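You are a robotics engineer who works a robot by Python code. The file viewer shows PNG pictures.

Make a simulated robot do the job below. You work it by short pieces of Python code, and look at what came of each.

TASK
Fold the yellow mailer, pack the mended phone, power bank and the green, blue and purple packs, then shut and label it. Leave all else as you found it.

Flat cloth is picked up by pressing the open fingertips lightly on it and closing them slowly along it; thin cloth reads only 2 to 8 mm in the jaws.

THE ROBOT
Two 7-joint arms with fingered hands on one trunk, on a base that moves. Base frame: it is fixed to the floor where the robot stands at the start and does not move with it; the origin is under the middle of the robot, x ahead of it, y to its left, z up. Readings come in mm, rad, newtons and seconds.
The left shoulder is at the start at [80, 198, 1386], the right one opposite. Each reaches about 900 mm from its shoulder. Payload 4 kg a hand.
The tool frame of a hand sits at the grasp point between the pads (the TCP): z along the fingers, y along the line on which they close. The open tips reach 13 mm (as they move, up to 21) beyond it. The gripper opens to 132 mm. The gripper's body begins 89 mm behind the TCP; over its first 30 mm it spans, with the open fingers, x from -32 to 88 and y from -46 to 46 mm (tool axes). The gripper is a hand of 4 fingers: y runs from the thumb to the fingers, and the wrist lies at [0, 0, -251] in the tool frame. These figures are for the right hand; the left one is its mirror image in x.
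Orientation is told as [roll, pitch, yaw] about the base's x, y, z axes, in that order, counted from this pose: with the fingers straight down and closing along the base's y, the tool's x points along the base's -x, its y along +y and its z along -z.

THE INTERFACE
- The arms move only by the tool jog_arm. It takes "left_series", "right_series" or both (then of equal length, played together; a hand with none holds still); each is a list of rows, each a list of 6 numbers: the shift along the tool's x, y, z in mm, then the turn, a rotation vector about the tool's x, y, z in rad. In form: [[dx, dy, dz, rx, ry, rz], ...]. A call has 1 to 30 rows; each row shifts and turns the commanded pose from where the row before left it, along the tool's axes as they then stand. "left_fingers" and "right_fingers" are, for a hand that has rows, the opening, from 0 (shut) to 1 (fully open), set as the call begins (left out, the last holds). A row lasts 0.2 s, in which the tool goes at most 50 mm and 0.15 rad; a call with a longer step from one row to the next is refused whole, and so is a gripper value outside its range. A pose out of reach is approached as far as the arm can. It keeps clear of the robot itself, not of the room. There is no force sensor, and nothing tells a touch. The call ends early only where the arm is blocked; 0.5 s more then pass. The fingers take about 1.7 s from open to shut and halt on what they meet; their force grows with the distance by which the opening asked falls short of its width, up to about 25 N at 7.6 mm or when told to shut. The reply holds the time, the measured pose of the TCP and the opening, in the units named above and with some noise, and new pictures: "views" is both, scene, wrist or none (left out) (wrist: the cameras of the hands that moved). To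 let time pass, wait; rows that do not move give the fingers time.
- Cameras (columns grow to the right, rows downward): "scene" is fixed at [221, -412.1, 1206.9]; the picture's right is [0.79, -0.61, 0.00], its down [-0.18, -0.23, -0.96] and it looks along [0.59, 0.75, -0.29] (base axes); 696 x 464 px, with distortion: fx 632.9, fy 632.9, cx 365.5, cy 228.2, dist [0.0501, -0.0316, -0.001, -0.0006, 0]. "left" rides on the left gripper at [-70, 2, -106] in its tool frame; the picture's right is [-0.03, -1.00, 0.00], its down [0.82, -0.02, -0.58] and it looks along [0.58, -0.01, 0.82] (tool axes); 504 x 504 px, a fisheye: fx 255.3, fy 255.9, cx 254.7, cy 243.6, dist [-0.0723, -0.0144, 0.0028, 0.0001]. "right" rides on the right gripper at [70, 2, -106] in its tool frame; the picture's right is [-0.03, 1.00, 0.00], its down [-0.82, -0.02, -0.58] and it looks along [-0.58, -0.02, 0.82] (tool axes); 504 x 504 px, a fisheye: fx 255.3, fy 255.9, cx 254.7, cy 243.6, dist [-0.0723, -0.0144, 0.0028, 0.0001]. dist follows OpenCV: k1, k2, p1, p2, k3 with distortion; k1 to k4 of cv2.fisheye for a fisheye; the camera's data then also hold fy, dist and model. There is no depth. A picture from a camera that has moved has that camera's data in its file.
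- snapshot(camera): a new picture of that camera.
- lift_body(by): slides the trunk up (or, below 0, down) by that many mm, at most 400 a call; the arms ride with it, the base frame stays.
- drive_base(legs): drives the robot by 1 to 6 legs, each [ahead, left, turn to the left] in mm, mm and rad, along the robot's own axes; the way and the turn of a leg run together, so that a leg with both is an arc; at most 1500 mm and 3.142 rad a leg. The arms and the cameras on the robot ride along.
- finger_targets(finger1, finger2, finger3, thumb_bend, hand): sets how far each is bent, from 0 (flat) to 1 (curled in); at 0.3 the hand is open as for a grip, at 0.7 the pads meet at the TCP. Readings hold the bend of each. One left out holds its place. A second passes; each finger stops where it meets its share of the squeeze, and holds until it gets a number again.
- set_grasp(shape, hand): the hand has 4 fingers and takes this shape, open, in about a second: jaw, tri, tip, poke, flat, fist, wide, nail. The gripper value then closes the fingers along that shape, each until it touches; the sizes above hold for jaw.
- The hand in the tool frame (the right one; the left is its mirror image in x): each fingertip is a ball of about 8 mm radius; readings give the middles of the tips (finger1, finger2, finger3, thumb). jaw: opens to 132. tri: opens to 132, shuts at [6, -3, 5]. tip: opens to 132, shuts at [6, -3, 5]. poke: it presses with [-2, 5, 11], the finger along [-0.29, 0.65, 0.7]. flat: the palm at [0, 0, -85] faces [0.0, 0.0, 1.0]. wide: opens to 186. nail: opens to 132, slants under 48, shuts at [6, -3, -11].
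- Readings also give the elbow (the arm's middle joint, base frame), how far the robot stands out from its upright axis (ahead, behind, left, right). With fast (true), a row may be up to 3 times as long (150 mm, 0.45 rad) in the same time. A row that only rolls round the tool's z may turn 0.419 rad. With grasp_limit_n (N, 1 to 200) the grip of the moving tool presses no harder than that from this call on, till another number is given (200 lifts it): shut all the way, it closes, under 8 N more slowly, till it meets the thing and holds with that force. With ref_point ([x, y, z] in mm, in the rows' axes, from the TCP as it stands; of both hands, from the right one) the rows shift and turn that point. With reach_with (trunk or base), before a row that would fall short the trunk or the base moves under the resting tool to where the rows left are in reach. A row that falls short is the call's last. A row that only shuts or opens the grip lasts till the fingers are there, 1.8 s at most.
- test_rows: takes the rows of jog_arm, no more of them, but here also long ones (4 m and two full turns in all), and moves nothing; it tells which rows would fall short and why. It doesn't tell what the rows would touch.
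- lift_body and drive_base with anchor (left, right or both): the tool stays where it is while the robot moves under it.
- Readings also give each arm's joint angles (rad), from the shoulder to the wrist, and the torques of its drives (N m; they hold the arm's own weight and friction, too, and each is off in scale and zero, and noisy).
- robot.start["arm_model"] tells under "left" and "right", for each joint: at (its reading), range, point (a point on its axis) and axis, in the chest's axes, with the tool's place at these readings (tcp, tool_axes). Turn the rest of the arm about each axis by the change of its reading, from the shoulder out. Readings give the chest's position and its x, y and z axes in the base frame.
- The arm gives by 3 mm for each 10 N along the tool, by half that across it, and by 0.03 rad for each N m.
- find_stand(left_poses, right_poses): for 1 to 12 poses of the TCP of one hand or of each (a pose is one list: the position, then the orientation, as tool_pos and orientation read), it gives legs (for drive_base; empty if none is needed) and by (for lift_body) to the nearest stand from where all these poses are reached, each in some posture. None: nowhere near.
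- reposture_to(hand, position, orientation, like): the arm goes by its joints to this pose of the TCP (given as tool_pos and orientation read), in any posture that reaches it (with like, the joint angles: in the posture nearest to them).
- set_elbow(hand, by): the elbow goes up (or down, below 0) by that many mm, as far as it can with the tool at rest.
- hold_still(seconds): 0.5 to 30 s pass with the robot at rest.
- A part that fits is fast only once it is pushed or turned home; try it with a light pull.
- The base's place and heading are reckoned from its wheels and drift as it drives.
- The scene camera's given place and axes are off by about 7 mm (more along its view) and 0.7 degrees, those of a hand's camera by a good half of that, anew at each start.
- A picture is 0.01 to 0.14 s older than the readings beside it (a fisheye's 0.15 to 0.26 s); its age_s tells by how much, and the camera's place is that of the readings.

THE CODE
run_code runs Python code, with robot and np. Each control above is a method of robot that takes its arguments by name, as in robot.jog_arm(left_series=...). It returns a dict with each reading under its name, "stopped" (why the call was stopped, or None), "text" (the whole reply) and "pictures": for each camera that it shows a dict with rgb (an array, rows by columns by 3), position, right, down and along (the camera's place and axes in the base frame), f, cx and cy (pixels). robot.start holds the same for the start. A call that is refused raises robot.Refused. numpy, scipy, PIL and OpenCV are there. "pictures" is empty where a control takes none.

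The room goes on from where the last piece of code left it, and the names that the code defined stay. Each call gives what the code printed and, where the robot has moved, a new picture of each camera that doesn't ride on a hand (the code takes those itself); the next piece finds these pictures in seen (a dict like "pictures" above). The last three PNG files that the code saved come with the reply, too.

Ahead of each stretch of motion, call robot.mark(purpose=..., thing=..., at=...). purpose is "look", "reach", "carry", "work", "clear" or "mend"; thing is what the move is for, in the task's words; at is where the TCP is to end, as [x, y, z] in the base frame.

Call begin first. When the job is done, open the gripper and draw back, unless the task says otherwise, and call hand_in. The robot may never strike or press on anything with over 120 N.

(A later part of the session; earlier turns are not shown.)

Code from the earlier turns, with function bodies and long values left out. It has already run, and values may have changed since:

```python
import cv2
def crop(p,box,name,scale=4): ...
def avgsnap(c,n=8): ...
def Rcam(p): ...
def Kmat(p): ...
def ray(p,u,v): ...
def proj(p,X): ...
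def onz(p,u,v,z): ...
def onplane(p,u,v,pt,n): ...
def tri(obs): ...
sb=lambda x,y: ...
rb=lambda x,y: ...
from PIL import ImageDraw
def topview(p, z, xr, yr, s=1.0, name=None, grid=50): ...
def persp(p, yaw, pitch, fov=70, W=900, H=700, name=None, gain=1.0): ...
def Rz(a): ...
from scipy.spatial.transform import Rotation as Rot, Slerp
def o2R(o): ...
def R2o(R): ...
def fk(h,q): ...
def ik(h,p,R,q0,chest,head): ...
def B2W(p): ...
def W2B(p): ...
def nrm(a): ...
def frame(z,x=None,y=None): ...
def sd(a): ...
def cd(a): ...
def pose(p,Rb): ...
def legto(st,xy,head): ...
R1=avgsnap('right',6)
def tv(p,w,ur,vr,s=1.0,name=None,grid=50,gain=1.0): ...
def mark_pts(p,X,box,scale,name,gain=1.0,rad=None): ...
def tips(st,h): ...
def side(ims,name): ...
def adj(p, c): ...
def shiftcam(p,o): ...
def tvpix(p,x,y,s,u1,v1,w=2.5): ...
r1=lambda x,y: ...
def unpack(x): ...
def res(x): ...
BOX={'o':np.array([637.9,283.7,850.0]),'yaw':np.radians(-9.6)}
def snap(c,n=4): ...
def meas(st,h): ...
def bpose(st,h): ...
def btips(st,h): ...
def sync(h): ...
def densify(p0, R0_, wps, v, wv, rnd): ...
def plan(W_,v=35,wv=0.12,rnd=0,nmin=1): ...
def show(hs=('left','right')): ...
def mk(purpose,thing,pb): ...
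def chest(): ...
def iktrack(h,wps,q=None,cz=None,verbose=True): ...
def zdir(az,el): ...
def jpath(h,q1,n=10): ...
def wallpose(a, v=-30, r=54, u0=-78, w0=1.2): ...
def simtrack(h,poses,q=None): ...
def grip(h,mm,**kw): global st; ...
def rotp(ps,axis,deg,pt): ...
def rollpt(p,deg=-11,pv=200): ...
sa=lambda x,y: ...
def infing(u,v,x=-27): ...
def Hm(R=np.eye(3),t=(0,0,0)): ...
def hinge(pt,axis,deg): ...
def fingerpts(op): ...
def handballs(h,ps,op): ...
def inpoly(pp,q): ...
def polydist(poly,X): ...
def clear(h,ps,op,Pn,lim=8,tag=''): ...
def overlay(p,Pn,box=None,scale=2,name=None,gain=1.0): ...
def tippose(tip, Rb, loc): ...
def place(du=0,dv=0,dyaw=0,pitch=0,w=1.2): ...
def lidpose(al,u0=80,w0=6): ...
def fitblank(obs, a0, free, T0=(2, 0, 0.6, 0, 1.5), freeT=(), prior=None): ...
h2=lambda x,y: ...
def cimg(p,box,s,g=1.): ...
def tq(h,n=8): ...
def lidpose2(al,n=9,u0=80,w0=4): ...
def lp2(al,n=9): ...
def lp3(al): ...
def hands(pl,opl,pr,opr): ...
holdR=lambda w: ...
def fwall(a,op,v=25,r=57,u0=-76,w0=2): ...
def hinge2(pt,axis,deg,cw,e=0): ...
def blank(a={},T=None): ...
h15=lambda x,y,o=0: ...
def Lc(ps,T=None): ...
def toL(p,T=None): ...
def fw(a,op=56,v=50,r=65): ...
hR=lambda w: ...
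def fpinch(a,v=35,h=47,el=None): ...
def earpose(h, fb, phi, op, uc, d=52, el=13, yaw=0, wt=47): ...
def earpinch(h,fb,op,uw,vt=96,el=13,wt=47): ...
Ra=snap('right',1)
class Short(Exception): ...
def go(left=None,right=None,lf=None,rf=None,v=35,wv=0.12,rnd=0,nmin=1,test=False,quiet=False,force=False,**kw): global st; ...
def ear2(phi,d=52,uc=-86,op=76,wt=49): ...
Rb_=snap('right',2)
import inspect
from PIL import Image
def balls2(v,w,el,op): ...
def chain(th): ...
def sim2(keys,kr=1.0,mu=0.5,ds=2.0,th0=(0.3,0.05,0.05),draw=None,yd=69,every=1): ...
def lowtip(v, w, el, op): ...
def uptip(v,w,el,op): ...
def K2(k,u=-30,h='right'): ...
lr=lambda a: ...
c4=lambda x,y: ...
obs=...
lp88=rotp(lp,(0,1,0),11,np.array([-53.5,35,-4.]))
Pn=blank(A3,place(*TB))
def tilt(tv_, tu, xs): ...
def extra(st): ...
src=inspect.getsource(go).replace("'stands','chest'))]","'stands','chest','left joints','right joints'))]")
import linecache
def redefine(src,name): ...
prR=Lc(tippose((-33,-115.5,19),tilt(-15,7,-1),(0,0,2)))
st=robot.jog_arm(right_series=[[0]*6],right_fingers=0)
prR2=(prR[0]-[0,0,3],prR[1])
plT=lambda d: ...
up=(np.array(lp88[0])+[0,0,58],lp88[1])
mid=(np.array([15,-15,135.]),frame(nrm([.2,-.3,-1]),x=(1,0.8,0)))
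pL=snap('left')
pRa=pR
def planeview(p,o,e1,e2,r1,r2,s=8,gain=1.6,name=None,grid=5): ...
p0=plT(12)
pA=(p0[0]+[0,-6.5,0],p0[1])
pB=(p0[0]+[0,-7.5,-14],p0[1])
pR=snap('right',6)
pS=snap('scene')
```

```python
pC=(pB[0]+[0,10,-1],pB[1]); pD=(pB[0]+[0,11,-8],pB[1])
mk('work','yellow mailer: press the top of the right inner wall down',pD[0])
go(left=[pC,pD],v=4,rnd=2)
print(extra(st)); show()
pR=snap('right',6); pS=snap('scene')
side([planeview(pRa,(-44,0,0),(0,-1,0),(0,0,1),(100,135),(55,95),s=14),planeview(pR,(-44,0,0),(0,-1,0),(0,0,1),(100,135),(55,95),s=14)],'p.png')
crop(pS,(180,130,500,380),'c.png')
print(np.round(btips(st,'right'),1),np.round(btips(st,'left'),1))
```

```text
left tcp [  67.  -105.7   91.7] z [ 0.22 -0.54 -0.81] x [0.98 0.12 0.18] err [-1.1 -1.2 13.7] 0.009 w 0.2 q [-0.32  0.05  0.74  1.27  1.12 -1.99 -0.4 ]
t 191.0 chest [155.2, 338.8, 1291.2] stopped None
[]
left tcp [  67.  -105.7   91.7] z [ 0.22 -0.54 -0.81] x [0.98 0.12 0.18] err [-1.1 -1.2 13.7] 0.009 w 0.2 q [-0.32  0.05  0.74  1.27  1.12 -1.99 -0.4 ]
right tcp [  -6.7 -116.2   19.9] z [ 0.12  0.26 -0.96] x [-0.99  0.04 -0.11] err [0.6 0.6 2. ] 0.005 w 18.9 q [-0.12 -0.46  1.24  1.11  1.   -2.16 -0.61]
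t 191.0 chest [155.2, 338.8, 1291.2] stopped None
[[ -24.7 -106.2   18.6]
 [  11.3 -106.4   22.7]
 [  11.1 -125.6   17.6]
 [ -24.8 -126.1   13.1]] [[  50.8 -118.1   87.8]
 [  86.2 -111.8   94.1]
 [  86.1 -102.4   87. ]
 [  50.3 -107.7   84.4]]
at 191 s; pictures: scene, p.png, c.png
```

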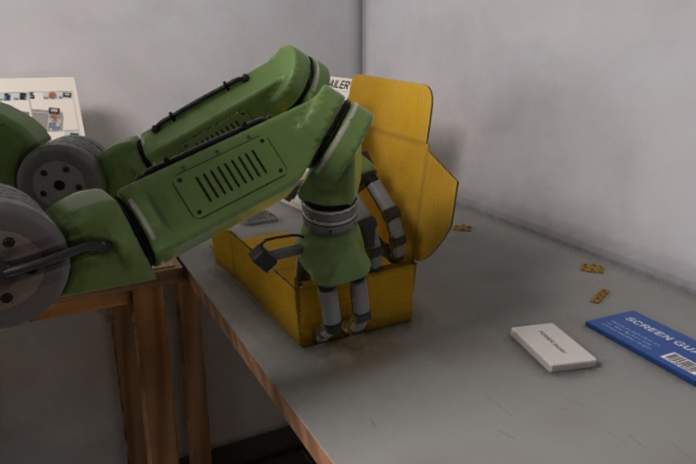

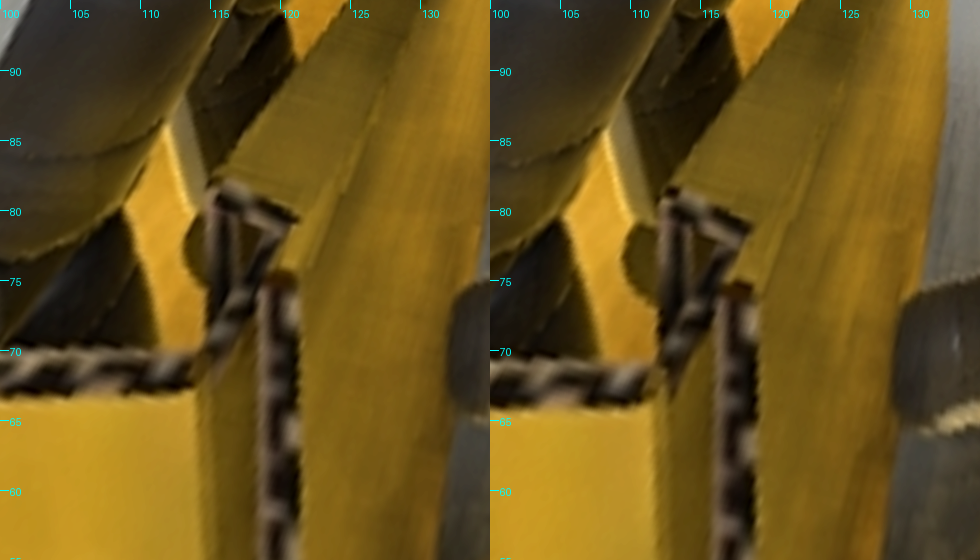

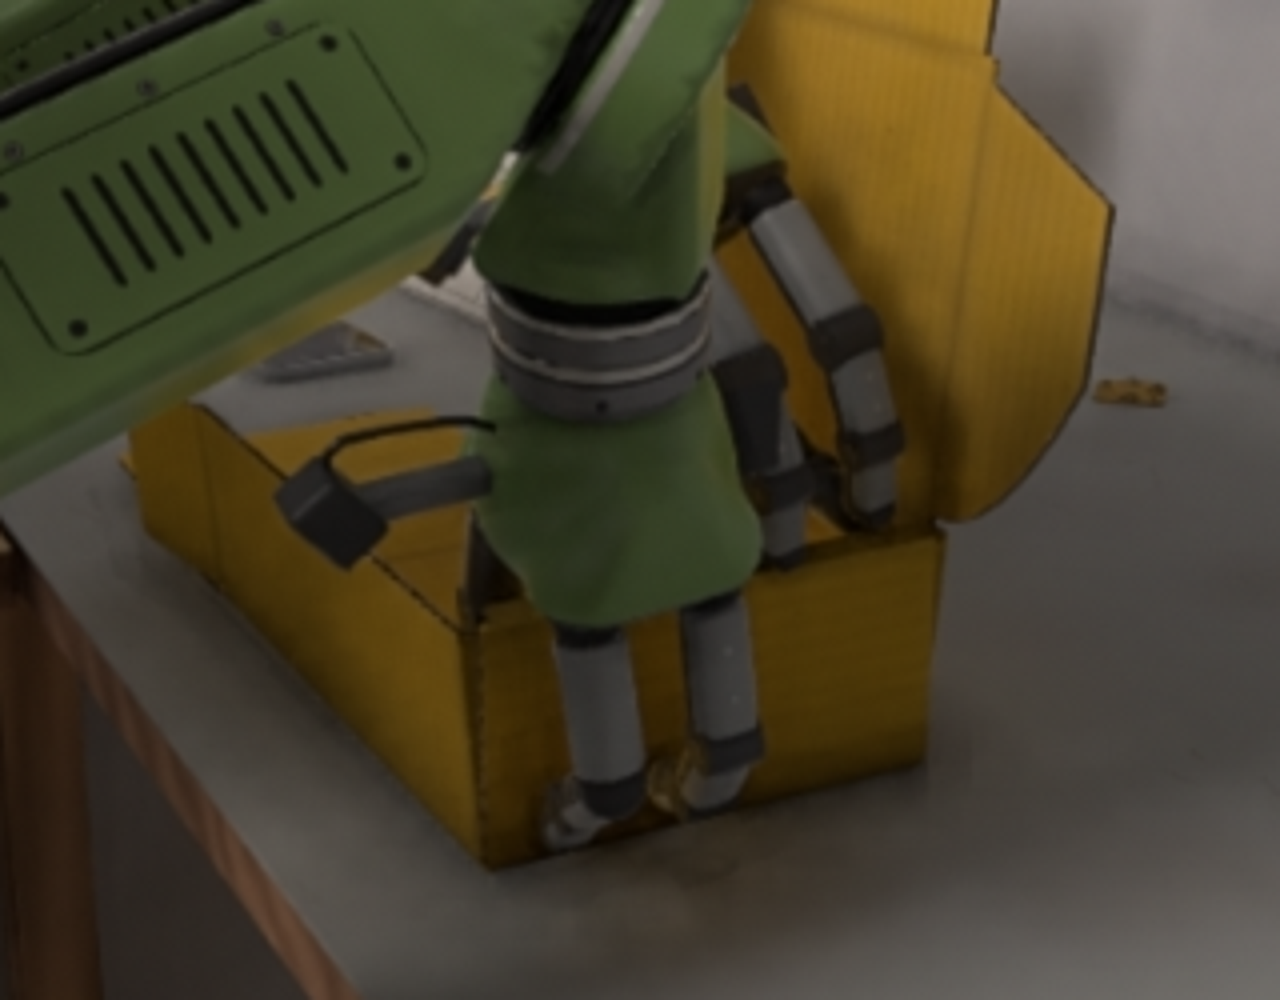

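```python
pL=snap('left',10)
print(np.round(W2B(pL['position']),1))
g={'rgb':np.clip(pL['rgb']*2.0,0,255).astype(np.uint8)}
crop(g,(230,0,400,260),'c.png',scale=4.5)
planeview(pL,(0,0,2.7),(0,-1,0),(1,0,0),(85,145),(-50,110),s=7,gain=2.6,name='p.png',grid=10)
Image.fromarray(g['rgb']).resize((1008,1008),Image.BICUBIC).save('l.png')
```

```text
[-23.5 -58.5 167.3]
at 191 s; pictures: c.png, p.png, l.png
```

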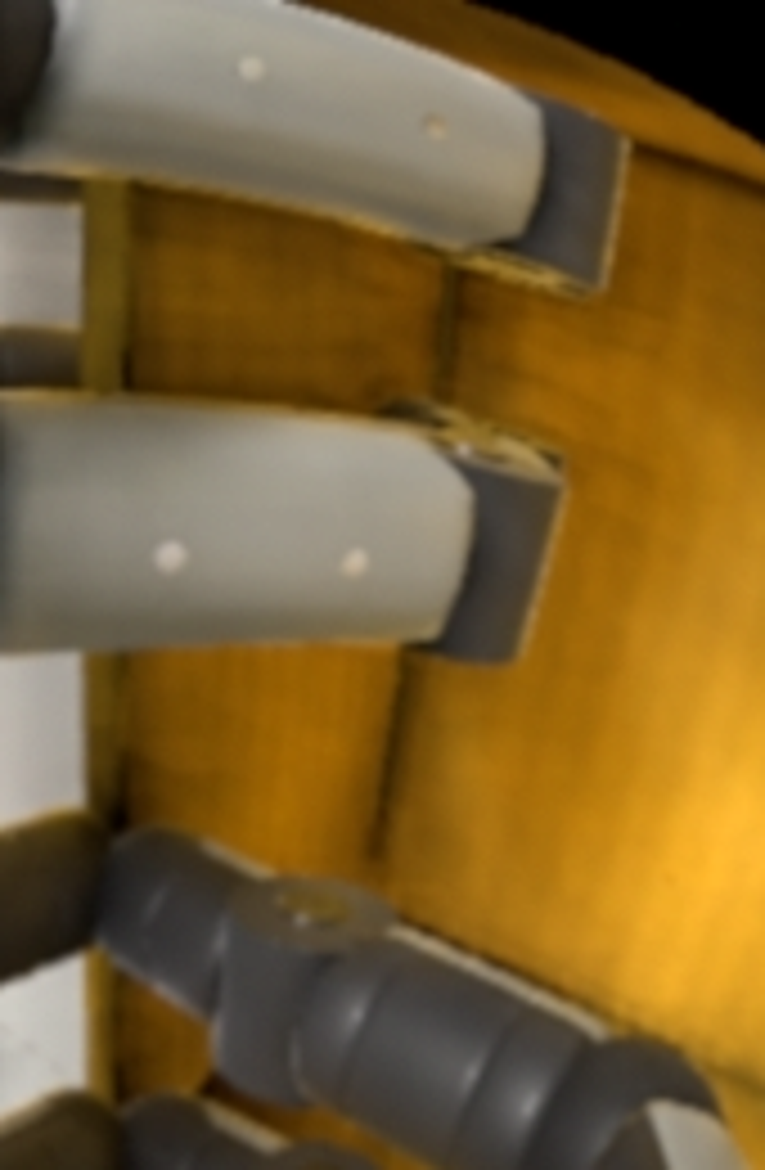

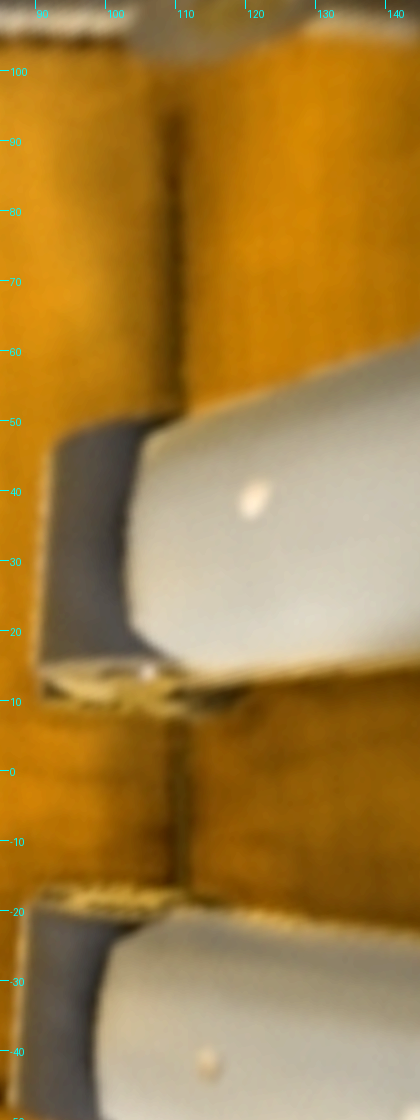

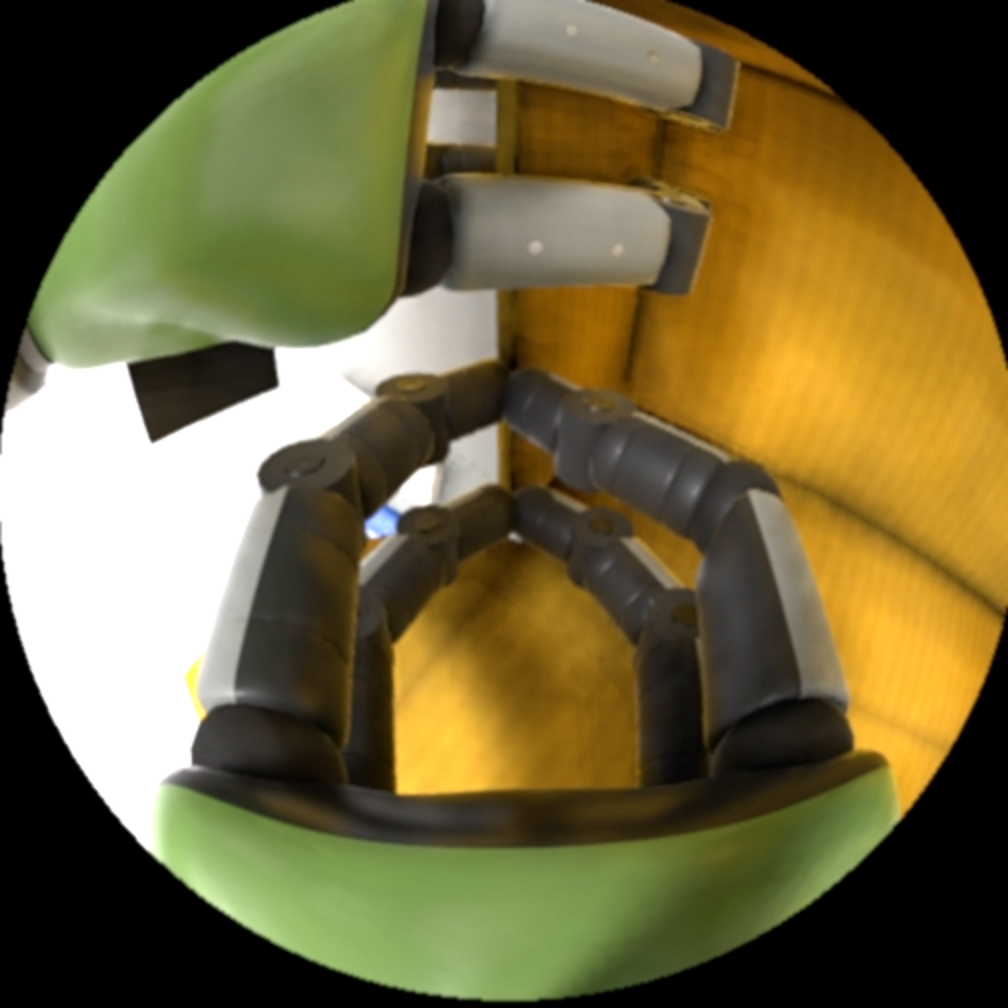

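```python
seenp=[]
def walk(n,o,d=0):
    if isinstance(o,dict) and 'rgb' in o and 'position' in o: seenp.append((n,o))
    elif d<3 and isinstance(o,dict):
        for k,v in list(o.items())[:50]: walk(f'{n}[{k!r}]',v,d+1)
    elif d<2 and isinstance(o,(list,tuple)) and len(o)<40:
        for i,v in enumerate(o): walk(f'{n}[{i}]',v,d+1)
for n,o in list(globals().items()):
    if not n.startswith('_') and n!='seenp': walk(n,o)
ids=set()
for n,o in seenp:
    if id(o) in ids: continue
    ids.add(id(o)); print(n,o['rgb'].shape[:2],np.round(W2B(o['position'])),np.round(np.array(o['along'])@Rz(np.radians(-9.6)),2))
```

```text
seen['scene'] (464, 696) [-295. -756.  357.] [ 0.45  0.84 -0.29]
P['scene'] (464, 696) [-295. -756.  357.] [ 0.45  0.84 -0.29]
P['left'] (504, 504) [-239.   80.  250.] [-0.57 -0.11 -0.82]
P['right'] (504, 504) [-343. -310.  270.] [ 0.57  0.08 -0.82]
r['pictures']['right'] (504, 504) [ -44. -117.  149.] [ 0.58 -0.02 -0.82]
S0 (464, 696) [-295. -756.  357.] [ 0.45  0.84 -0.29]
R0 (504, 504) [-343. -310.  270.] [ 0.57  0.08 -0.82]
L0 (504, 504) [-239.   80.  250.] [-0.57 -0.11 -0.82]
pR (504, 504) [ -92. -138.  115.] [ 0.67  0.18 -0.72]
S1 (464, 696) [-295. -756.  357.] [ 0.45  0.84 -0.29]
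R1 (504, 504) [-238.    8.  271.] [ 0.57 -0.02 -0.82]
L1 (504, 504) [-65. 374. 249.] [-0.58 -0.01 -0.82]
pL (504, 504) [-23. -59. 167.] [ 0.74 -0.36 -0.57]
st0['pictures']['scene'] (464, 696) [-295. -756.  357.] [ 0.45  0.84 -0.29]
st0['pictures']['right'] (504, 504) [-343. -310.  270.] [ 0.57  0.08 -0.82]
st0['pictures']['left'] (504, 504) [-239.   80.  250.] [-0.57 -0.11 -0.82]
st1['pictures']['scene'] (464, 696) [-295. -756.  357.] [ 0.45  0.84 -0.29]
obs[0][0] (504, 504) [ -85. -305.  148.] [ 0.59  0.79 -0.16]
cams['S'] (464, 696) [-301. -752.  357.] [ 0.45  0.84 -0.29]
cams['R1'] (504, 504) [-239.    8.  272.] [ 0.57 -0.01 -0.82]
cams['L1'] (504, 504) [-66. 376. 249.] [-0.58 -0.01 -0.82]
cams['R0'] (504, 504) [-346. -308.  271.] [ 0.57  0.09 -0.82]
cams['L0'] (504, 504) [-241.   84.  251.] [-0.57 -0.11 -0.82]
R2 (504, 504) [ 147. -355.  206.] [-0.26  0.89 -0.38]
La (504, 504) [-88. -34. 154.] [ 0.18  0.58 -0.79]
Ra (504, 504) [  65. -191.  140.] [-0.01  0.67 -0.75]
Lb (504, 504) [-233. -100.   45.] [ 0.79  0.58 -0.22]
Sa (464, 696) [-301. -752.  357.] [ 0.45  0.84 -0.29]
Rb_ (504, 504) [  19. -176.  144.] [ 0.    0.67 -0.74]
Sb_ (464, 696) [-301. -752.  357.] [ 0.45  0.84 -0.29]
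Sc (464, 696) [-301. -752.  357.] [ 0.45  0.84 -0.29]
A[0] (464, 696) [-301. -752.  357.] [ 0.45  0.84 -0.29]
A[1] (504, 504) [-49. -18. 129.] [ 0.44  0.55 -0.71]
A[2] (504, 504) [ -5. -75. 125.] [ 0.58  0.41 -0.71]
pS (464, 696) [-301. -752.  357.] [ 0.45  0.84 -0.29]
pRa (504, 504) [ -91. -141.  114.] [ 0.67  0.18 -0.72]
at 191 s; pictures: none, as the robot has not moved
```

```python
ims=[planeview(p,(0,0,2.5),(0,-1,0),(1,0,0),(100,135),(-45,105),s=8,gain=g_,grid=5) for p,g_ in ((Ra,1.8),(Rb_,1.8))]
ims.append(planeview(R1,(0,0,2.5),(0,-1,0),(1,0,0),(95,135),(-75,75),s=8,gain=1.3,grid=5))
side(ims,'p.png')
planeview(obs[0][0],(0,0,2.5),(0,-1,0),(1,0,0),(95,135),(-75,75),s=8,gain=1.3,grid=5)
crop({'rgb':np.clip(Rb_['rgb']*1.8,0,255).astype(np.uint8)},(150,300,260,360),'c.png',scale=10)
```

```text
at 191 s; pictures: p.png, c.png
```

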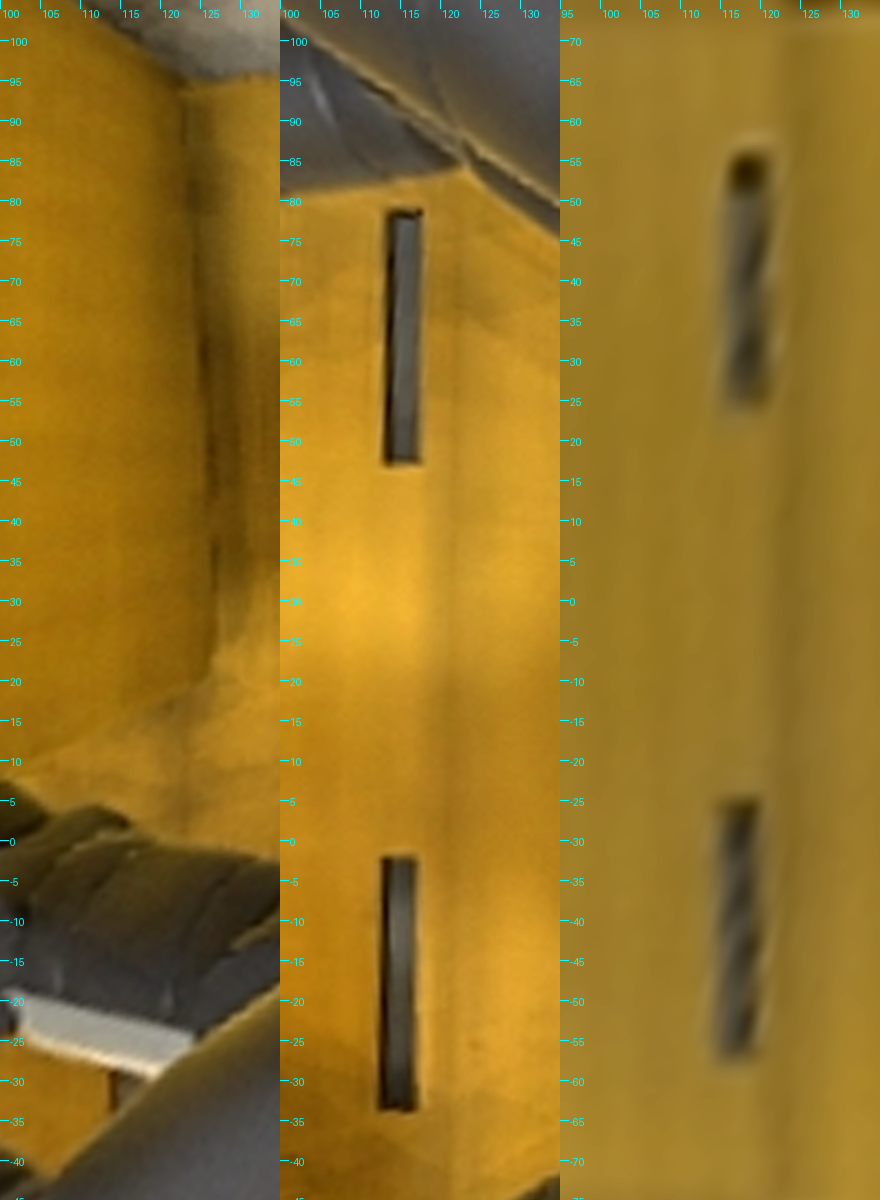

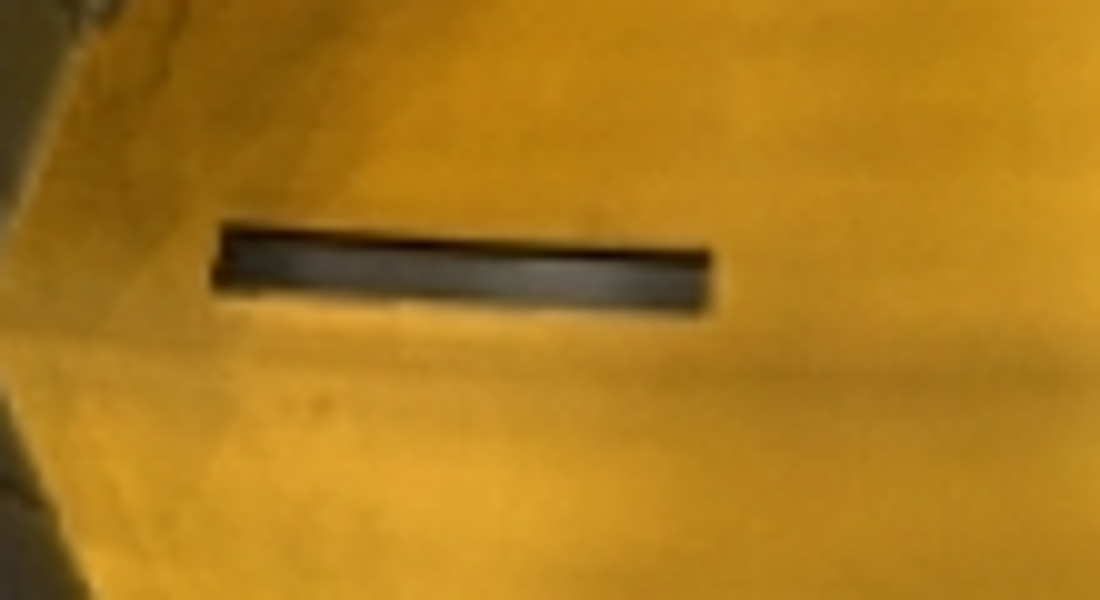

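```python
def prof(p,w,u0,u1,v0,v1,step=0.25):
    vs=np.arange(v0,v1,step); us=np.linspace(u0,u1,25); X=np.array([[u,-v,w] for v in vs for u in us])@Rz(np.radians(-9.6)).T+np.array(BOX['o'])
    uv=proj(p,X); im=cv2.remap(p['rgb'].astype(np.float32),uv[:,0].reshape(len(vs),-1).astype(np.float32),uv[:,1].reshape(len(vs),-1).astype(np.float32),cv2.INTER_CUBIC)
    return vs,im.mean(1)
for nm,a in (('foot front',(2.6,-14,2,104,118,.5)),('foot back',(2.6,58,78,104,118,.5)),('foot end',(2.6,86,92,104,118,.5)),('top front',(80.5,-20,-14,108,124,.5)),('top mid',(80.5,12,25,108,124,.5))):
    vs,c=prof(pL,*a); print(nm); print(' '.join(f'{v:.1f}:{x[0]:.0f}/{x[1]:.0f}/{x[2]:.0f}' for v,x in zip(vs,c)))
planeview(pR,(-48,0,0),(0,-1,0),(0,0,1),(100,140),(0,95),s=11,name='p.png')
```

```text
foot front
104.0:51/31/2 104.5:49/30/2 105.0:48/29/1 105.5:47/28/1 106.0:46/28/1 106.5:45/27/2 107.0:44/27/2 107.5:42/26/2 108.0:40/24/2 108.5:37/22/1 109.0:34/20/1 109.5:31/18/0 110.0:31/19/1 110.5:31/21/2 111.0:32/21/2 111.5:33/21/1 112.0:35/22/1 112.5:39/24/1 113.0:43/26/2 113.5:46/28/1 114.0:48/28/1 114.5:50/30/1 115.0:52/31/1 115.5:53/32/2 116.0:54/33/1 116.5:55/33/1 117.0:55/33/1 117.5:55/33/1
foot back
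104.0:61/40/4 104.5:59/39/4 105.0:58/38/4 105.5:57/37/4 106.0:54/35/4 106.5:52/33/3 107.0:48/31/2 107.5:46/29/2 108.0:43/27/2 108.5:40/26/2 109.0:36/23/1 109.5:33/21/0 110.0:32/20/-0 110.5:34/21/-0 111.0:39/24/1 111.5:46/29/2 112.0:52/33/3 112.5:56/35/3 113.0:59/37/2 113.5:61/38/2 114.0:63/39/1 114.5:64/40/1 115.0:66/41/1 115.5:67/42/1 116.0:68/43/1 116.5:69/44/1 117.0:71/45/1 117.5:73/46/2
foot end
104.0:62/41/5 104.5:61/40/5 105.0:61/40/5 105.5:59/39/5 106.0:57/38/5 106.5:55/35/4 107.0:51/33/4 107.5:48/31/3 108.0:44/28/2 108.5:41/25/1 109.0:38/23/0 109.5:37/21/-0 110.0:37/21/-0 110.5:38/22/0 111.0:41/24/1 111.5:44/26/1 112.0:47/29/1 112.5:50/31/1 113.0:53/33/1 113.5:56/34/2 114.0:57/36/2 114.5:59/37/2 115.0:61/38/1 115.5:62/38/1 116.0:63/39/1 116.5:64/40/1 117.0:65/41/2 117.5:66/41/2
top front
108.0:50/32/2 108.5:50/33/2 109.0:51/33/2 109.5:51/33/2 110.0:51/33/2 110.5:50/33/3 111.0:49/32/3 111.5:48/31/3 112.0:45/29/3 112.5:42/28/2 113.0:41/27/2 113.5:40/26/2 114.0:39/26/2 114.5:39/27/2 115.0:42/30/4 115.5:45/34/5 116.0:48/36/7 116.5:49/37/7 117.0:49/37/8 117.5:48/37/7 118.0:48/36/8 118.5:46/35/8 119.0:43/33/10 119.5:46/37/20 120.0:60/54/42 120.5:71/66/58 121.0:72/68/61 121.5:71/67/61 122.0:71/67/61 122.5:71/67/61 123.0:71/67/61 123.5:71/67/61
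top mid
108.0:64/56/43 108.5:65/58/45 109.0:66/59/47 109.5:66/60/48 110.0:65/59/48 110.5:64/58/48 111.0:62/57/47 111.5:60/55/46 112.0:59/55/46 112.5:59/55/46 113.0:59/55/47 113.5:59/56/47 114.0:59/56/48 114.5:59/56/48 115.0:59/56/48 115.5:60/57/49 116.0:60/57/49 116.5:60/57/49 117.0:60/57/49 117.5:60/57/49 118.0:59/57/49 118.5:59/56/49 119.0:59/56/49 119.5:59/56/48 120.0:58/56/48 120.5:58/55/48 121.0:58/55/48 121.5:58/55/48 122.0:58/55/48 122.5:58/55/48 123.0:58/55/47 123.5:58/55/47
at 191 s; pictures: p.png
```

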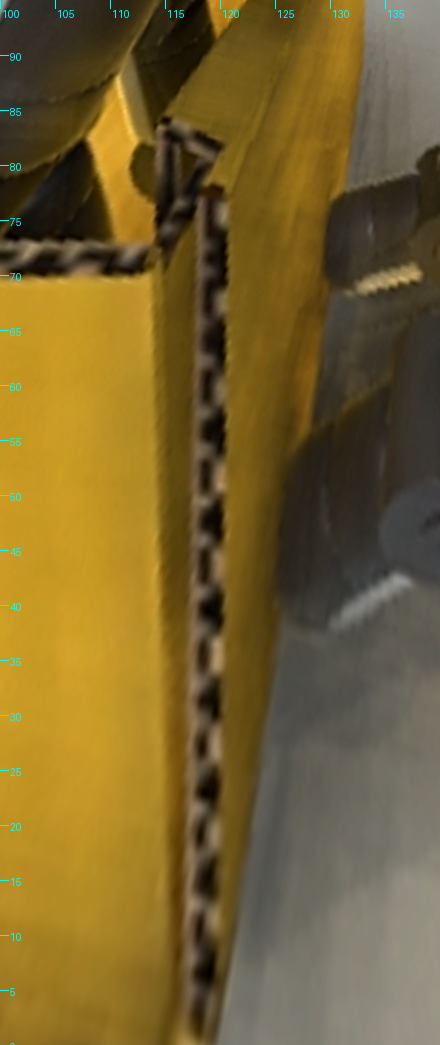

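```python
mk('work','yellow mailer: let the right tabs drop',prR2[0])
st=robot.jog_arm(right_series=[[0]*6]*3,right_fingers=26/132); print(extra(st)); show()
pRb=pR; pR=snap('right',6); pL=snap('left',8)
side([planeview(pRb,(-44,0,0),(0,-1,0),(0,0,1),(100,135),(55,95),s=14),planeview(pR,(-44,0,0),(0,-1,0),(0,0,1),(100,135),(55,95),s=14)],'p.png')
planeview(pL,(0,0,2.7),(0,-1,0),(1,0,0),(85,145),(-50,110),s=7,gain=2.6,name='q.png',grid=10)
print(np.round(btips(st,'right'),1),np.round(btips(st,'left'),1))
```

```text
[]
left tcp [  67.1 -103.6   90.6] z [ 0.22 -0.54 -0.81] x [0.98 0.12 0.18] err [-0.9  1.  12.6] 0.011 w 0.2 q [-0.32  0.05  0.74  1.27  1.12 -1.99 -0.4 ]
right tcp [  -9.  -116.8   19. ] z [ 0.12  0.26 -0.96] x [-0.99  0.04 -0.12] err [-1.7 -0.   1.1] 0.008 w 25.7 q [-0.12 -0.46  1.24  1.12  1.   -2.16 -0.62]
t 192.4 chest [155.2, 339.3, 1291.0] stopped None
[[ -26.8 -103.5   19.4]
 [   8.9 -102.9   23.7]
 [   9.  -128.9   15. ]
 [ -27.  -129.7   11. ]] [[  51.  -116.    86.8]
 [  86.3 -109.6   93. ]
 [  86.2 -100.3   85.9]
 [  50.6 -105.3   83.4]]
at 192 s; pictures: scene, p.png, q.png
```

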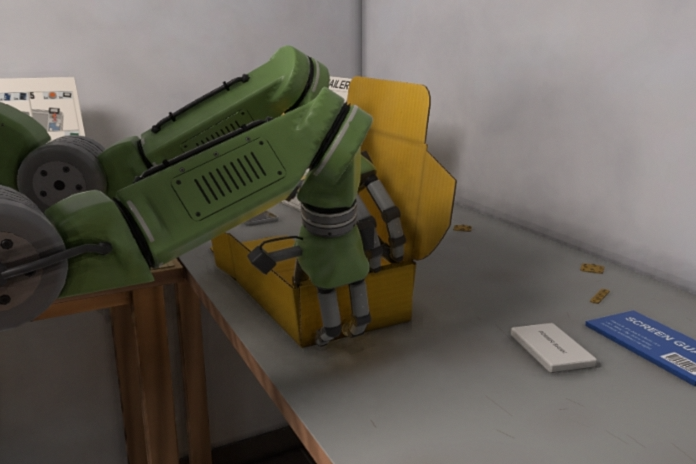

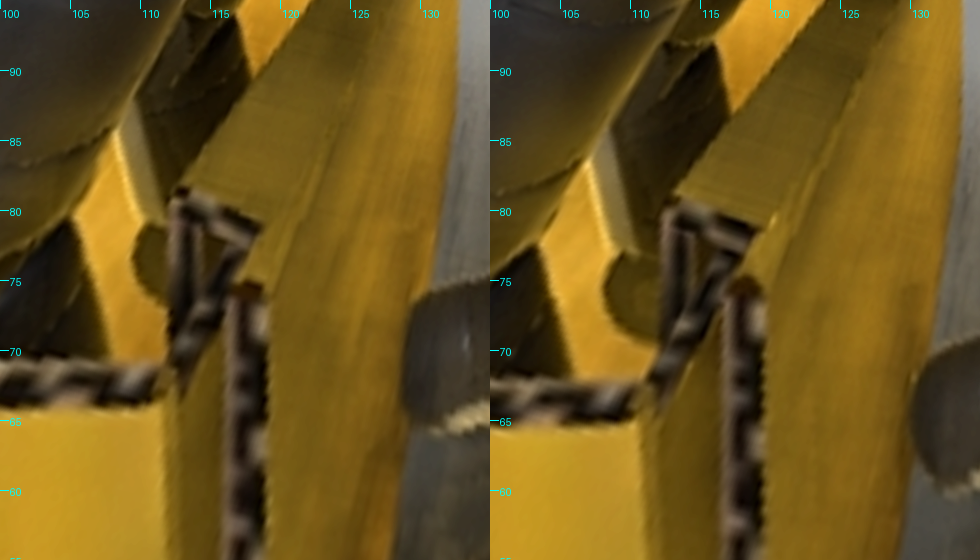

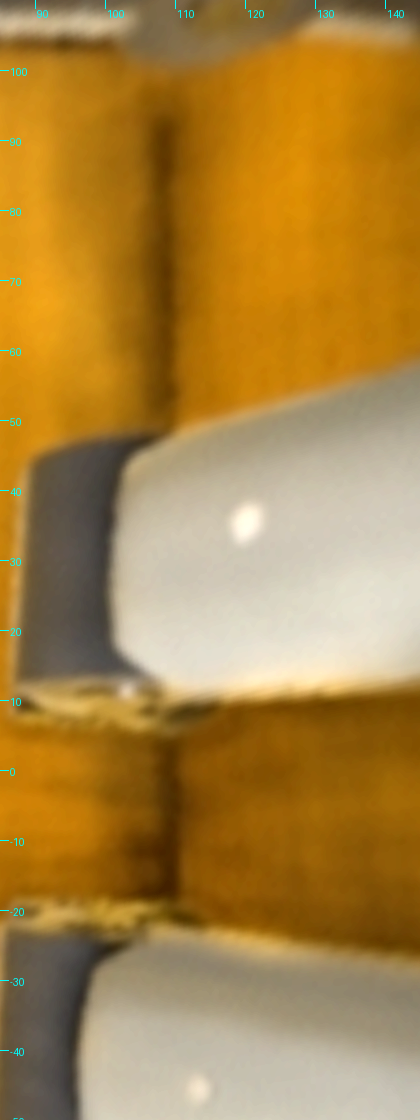

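```python
pE=(pD[0]+[0,0,-5],pD[1])
mk('work','yellow mailer: press the right tabs home',pE[0])
go(left=[pE],v=2.5)
print(extra(st))
st=robot.jog_arm(right_series=[[0]*6]*2,right_fingers=38/132); print(extra(st)); show()
pRc=pR; pR=snap('right',6); pL=snap('left',8)
side([planeview(pRc,(-44,0,0),(0,-1,0),(0,0,1),(100,135),(55,95),s=14),planeview(pR,(-44,0,0),(0,-1,0),(0,0,1),(100,135),(55,95),s=14)],'p.png')
planeview(pL,(0,0,2.7),(0,-1,0),(1,0,0),(85,145),(-50,110),s=7,gain=2.6,name='q.png',grid=10)
print(np.round(btips(st,'right'),1),np.round(btips(st,'left'),1))
```

```text
left tcp [  67.8 -103.3   89.8] z [ 0.22 -0.54 -0.81] x [0.98 0.12 0.18] err [-0.3  1.2 16.8] 0.015 w 0.2 q [-0.31  0.05  0.73  1.27  1.12 -1.98 -0.41]
t 193.3 chest [153.7, 339.6, 1290.8] stopped None
[]
[]
left tcp [  67.7 -103.2   89.7] z [ 0.22 -0.55 -0.81] x [0.98 0.12 0.18] err [-0.4  1.4 16.7] 0.017 w 0.2 q [-0.31  0.05  0.73  1.27  1.12 -1.98 -0.41]
right tcp [  -9.2 -114.8   23.1] z [ 0.12  0.26 -0.96] x [-0.99  0.04 -0.12] err [-1.8  2.   5.2] 0.008 w 37.8 q [-0.12 -0.46  1.25  1.11  1.01 -2.17 -0.61]
t 194.6 chest [153.7, 339.8, 1290.3] stopped None
[[ -26.2  -86.5   23.8]
 [   9.3  -87.6   28.1]
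 [  10.2 -139.9   13.5]
 [ -26.2 -136.9    9.3]] [[  51.8 -116.4   86.9]
 [  86.9 -109.2   92.2]
 [  86.8  -99.9   85. ]
 [  50.3 -104.2   84.2]]
at 195 s; pictures: scene, p.png, q.png
```

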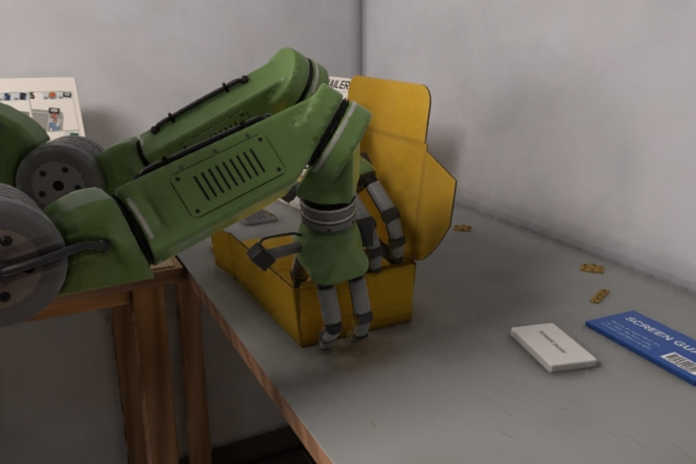

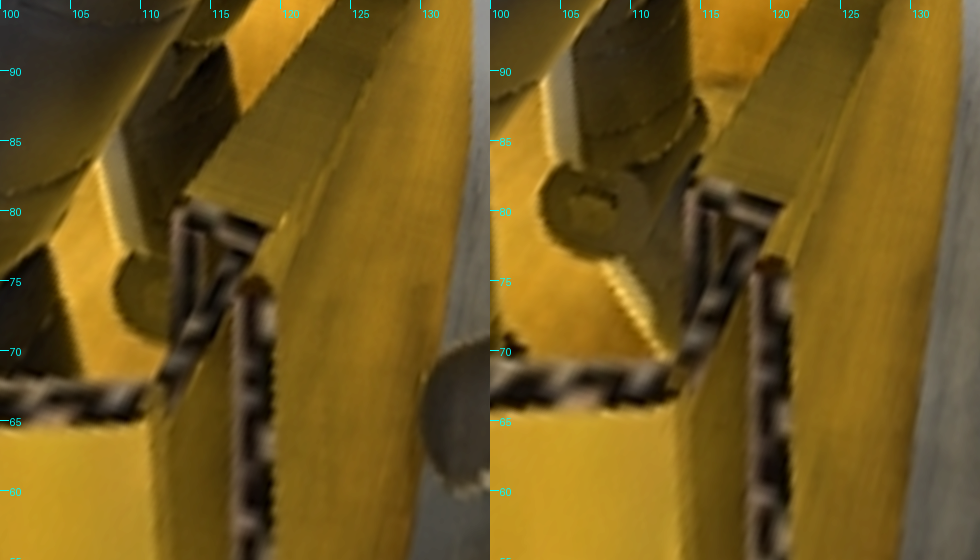

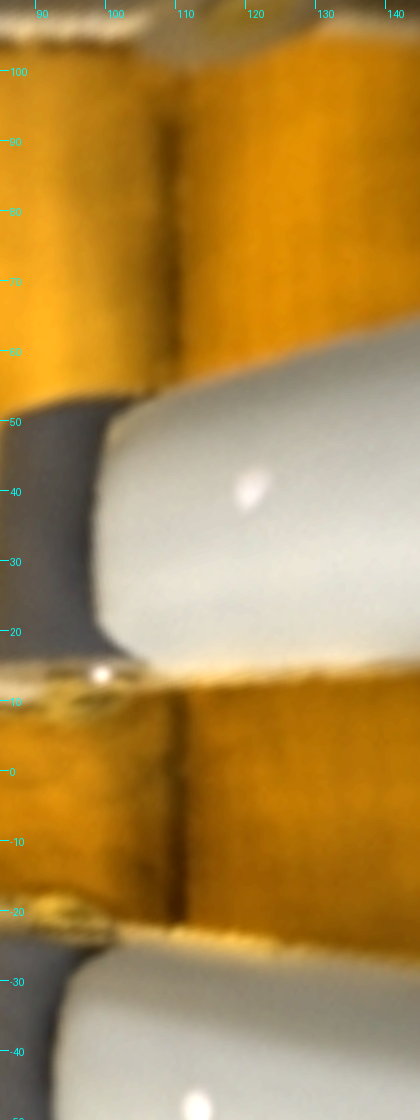

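```python
pF=(pE[0]+[0,3,34],pE[1])
mk('clear','yellow mailer: check that the right tabs hold',pF[0])
go(left=[pF],right=[(prR2[0]+[0,0,10],prR2[1])],v=8)
pRd=pR; pR=snap('right',6); pL=snap('left',8); pS=snap('scene')
side([planeview(pRd,(-44,0,0),(0,-1,0),(0,0,1),(100,135),(55,95),s=14),planeview(pR,(-44,0,0),(0,-1,0),(0,0,1),(100,135),(55,95),s=14)],'p.png')
planeview(pL,(0,0,2.7),(0,-1,0),(1,0,0),(85,145),(-50,110),s=7,gain=2.6,name='q.png',grid=10)
crop(pS,(180,130,500,380),'c.png')
```

```text
left tcp [  67.6 -100.9  106.2] z [ 0.22 -0.52 -0.82] x [0.98 0.12 0.18] err [-0.5  0.6 -0.8] 0.01 w 0.2 q [-0.32  0.05  0.79  1.27  1.14 -2.06 -0.34]
right tcp [  -8.4 -115.8   27.5] z [ 0.12  0.26 -0.96] x [-0.99  0.04 -0.11] err [-1.1  1.  -0.4] 0.008 w 38.8 q [-0.12 -0.47  1.27  1.12  1.03 -2.19 -0.59]
t 197.1 chest [158.3, 337.2, 1290.6] stopped None
at 197 s; pictures: scene, p.png, q.png, c.png
```

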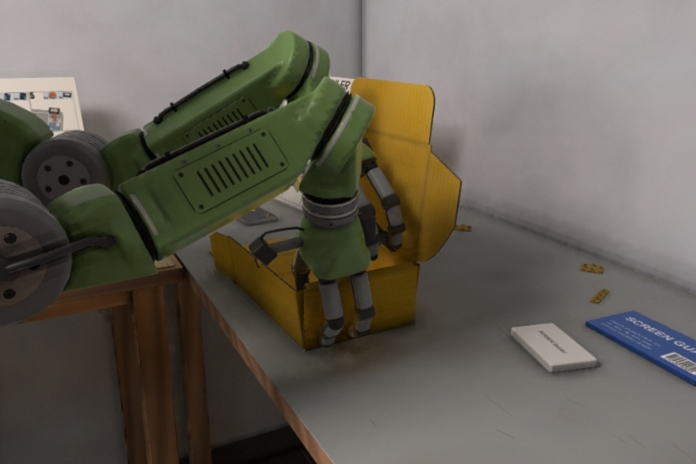

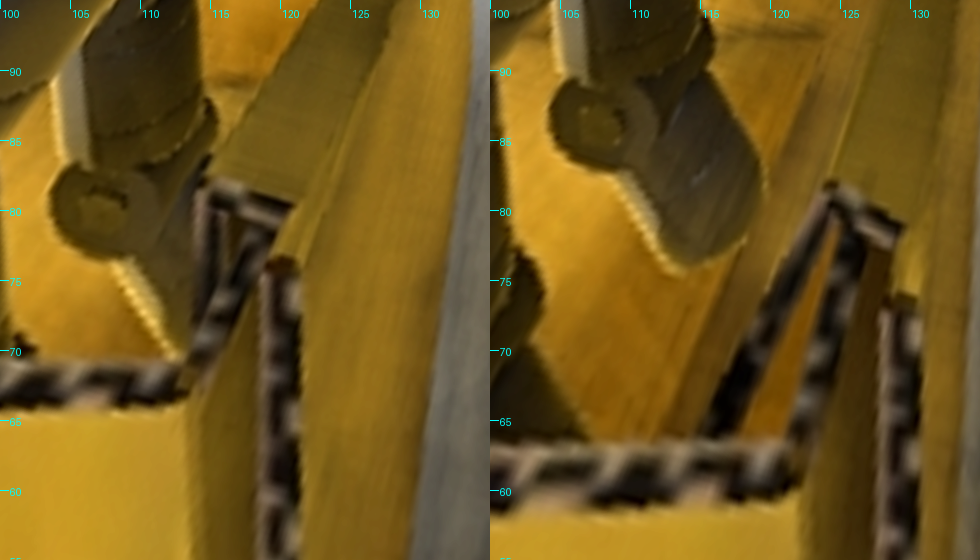

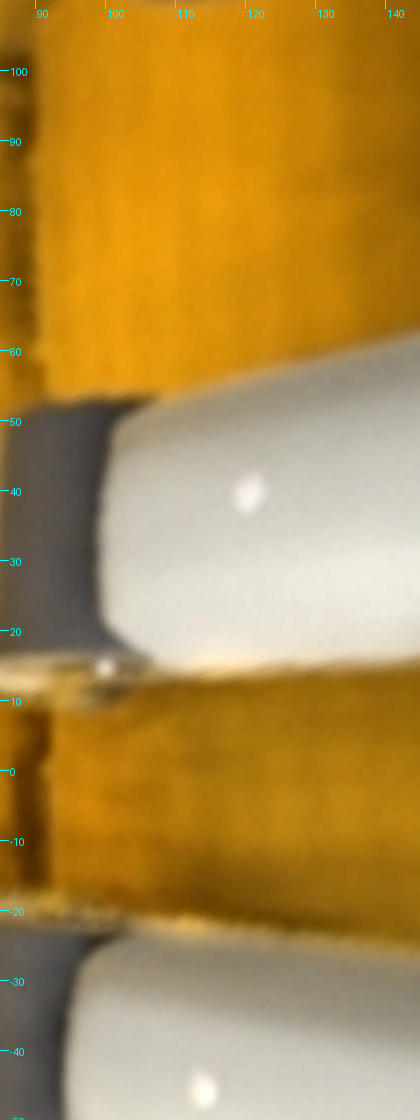

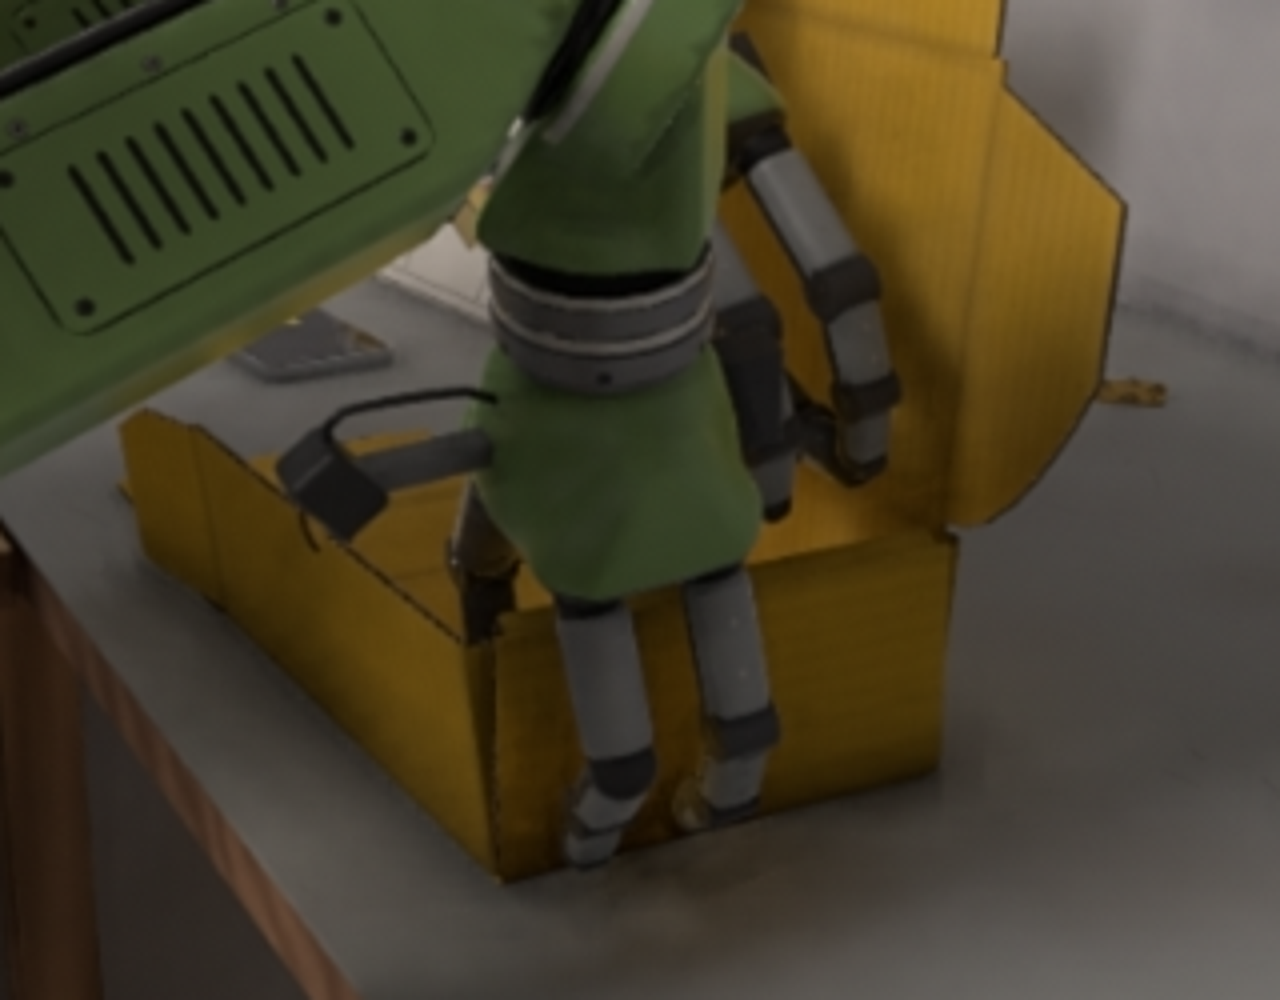

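```python
def jac(h,s):
    q=np.array(s[h+'_joint angles']); p0,R0_,_=fk(h,q)[:3]; J=np.zeros((6,7))
    for i in range(7):
        d=q.copy(); d[i]+=1e-4; p1,R1_,_=fk(h,d)[:3]; J[:3,i]=(p1-p0)/1e-4/1000; J[3:,i]=Rot.from_matrix(R1_@R0_.T).as_rotvec()/1e-4
    return J
def force(h,s,s0):
    dt=np.array(s[h+'_joint torques'])-np.array(s0[h+'_joint torques']); J=jac(h,s)
    F=np.linalg.lstsq(J[:3].T,dt,rcond=None)[0]; return F.round(1),round(float(np.linalg.norm(F)),1)
stfree=st
prA=Lc(tippose((-37,-116,27),tilt(-14,3,-1),(0,0,2))); prB=Lc(tippose((-37,-116,13),tilt(-14,3,-1),(0,0,2)))
print(hands(pE,0,prA,6),hands(pE,0,prB,6)); clear('right',prB,6,{k:Pn[k] for k in ('f',)},lim=20)
```

```text
hands R:palm L:prox+y-x 6 hands R:palm L:prox+y-x 8
 right [ -11. -117.   15.] f:prox+y+x:11 TABLE:tip-y+x:-1
at 197 s; pictures: none, as the robot has not moved
```

```python
prA=Lc(tippose((-36,-116,26),tilt(-14,5,-1),(0,0,2))); prB=Lc(tippose((-36,-116,13),tilt(-14,5,-1),(0,0,2)))
print(hands(pE,0,prA,6),hands(pF,0,prA,38))
mk('mend','yellow mailer: hold the right inner wall out at its foot',prA[0])
go(right=[prA],v=8,quiet=True)
st=robot.jog_arm(right_series=[[0]*6],right_fingers=0); print(extra(st))
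st=robot.jog_arm(right_series=[[0]*6]*2); 
print([l for l in st['text'].split('\n') if l.startswith(('right_grip','right_bend','right_fingert'))])
pR=snap('right',6); pL=snap('left',8); pRe=pR
side([planeview(pRd,(-44,0,0),(0,-1,0),(0,0,1),(100,135),(55,95),s=14),planeview(pR,(-44,0,0),(0,-1,0),(0,0,1),(100,135),(55,95),s=14)],'p.png')
planeview(pL,(0,0,2.7),(0,-1,0),(1,0,0),(85,145),(-50,110),s=7,gain=2.6,name='q.png',grid=10)
show(); print(np.round(btips(st,'right'),1),np.round(btips(st,'left'),1))
overlay(pR,Pn,name='r.png',gain=1.3)
```

```text
hands R:palm L:prox+y-x 9 hands R:palm L:prox+y-x 14
[]
['right_gripper_width: 23.0', 'right_bend: [0.71, 0.69, 0.71, 0.65]', 'right_fingertips: [[18.1, 9.4, 0.2], [-18.0, 11.9, 1.7], [-18.2, -8.2, -0.1], [18.7, -9.5, 1.2]]']
left tcp [  67.6 -101.   106. ] z [ 0.22 -0.52 -0.82] x [0.98 0.12 0.18] err [-0.4  0.5 -1. ] 0.01 w 0.2 q [-0.32  0.05  0.79  1.27  1.14 -2.06 -0.34]
right tcp [ -11.2 -117.7   28.7] z [ 0.08  0.25 -0.97] x [-1.    0.03 -0.08] err [-0.9 -0.4  0.8] 0.008 w 23.0 q [-0.13 -0.46  1.3   1.07  1.04 -2.24 -0.56]
t 199.4 chest [158.4, 337.1, 1290.6] stopped None
[[ -29.2 -108.    29.4]
 [   7.  -106.3   31.4]
 [   6.8 -126.2   28.2]
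 [ -29.9 -126.1   23.8]] [[  52.  -109.2  100.9]
 [  86.3 -106.   107.5]
 [  86.2  -96.9  102.4]
 [  49.  -103.2  100. ]]
at 199 s; pictures: scene, p.png, q.png, r.png
```

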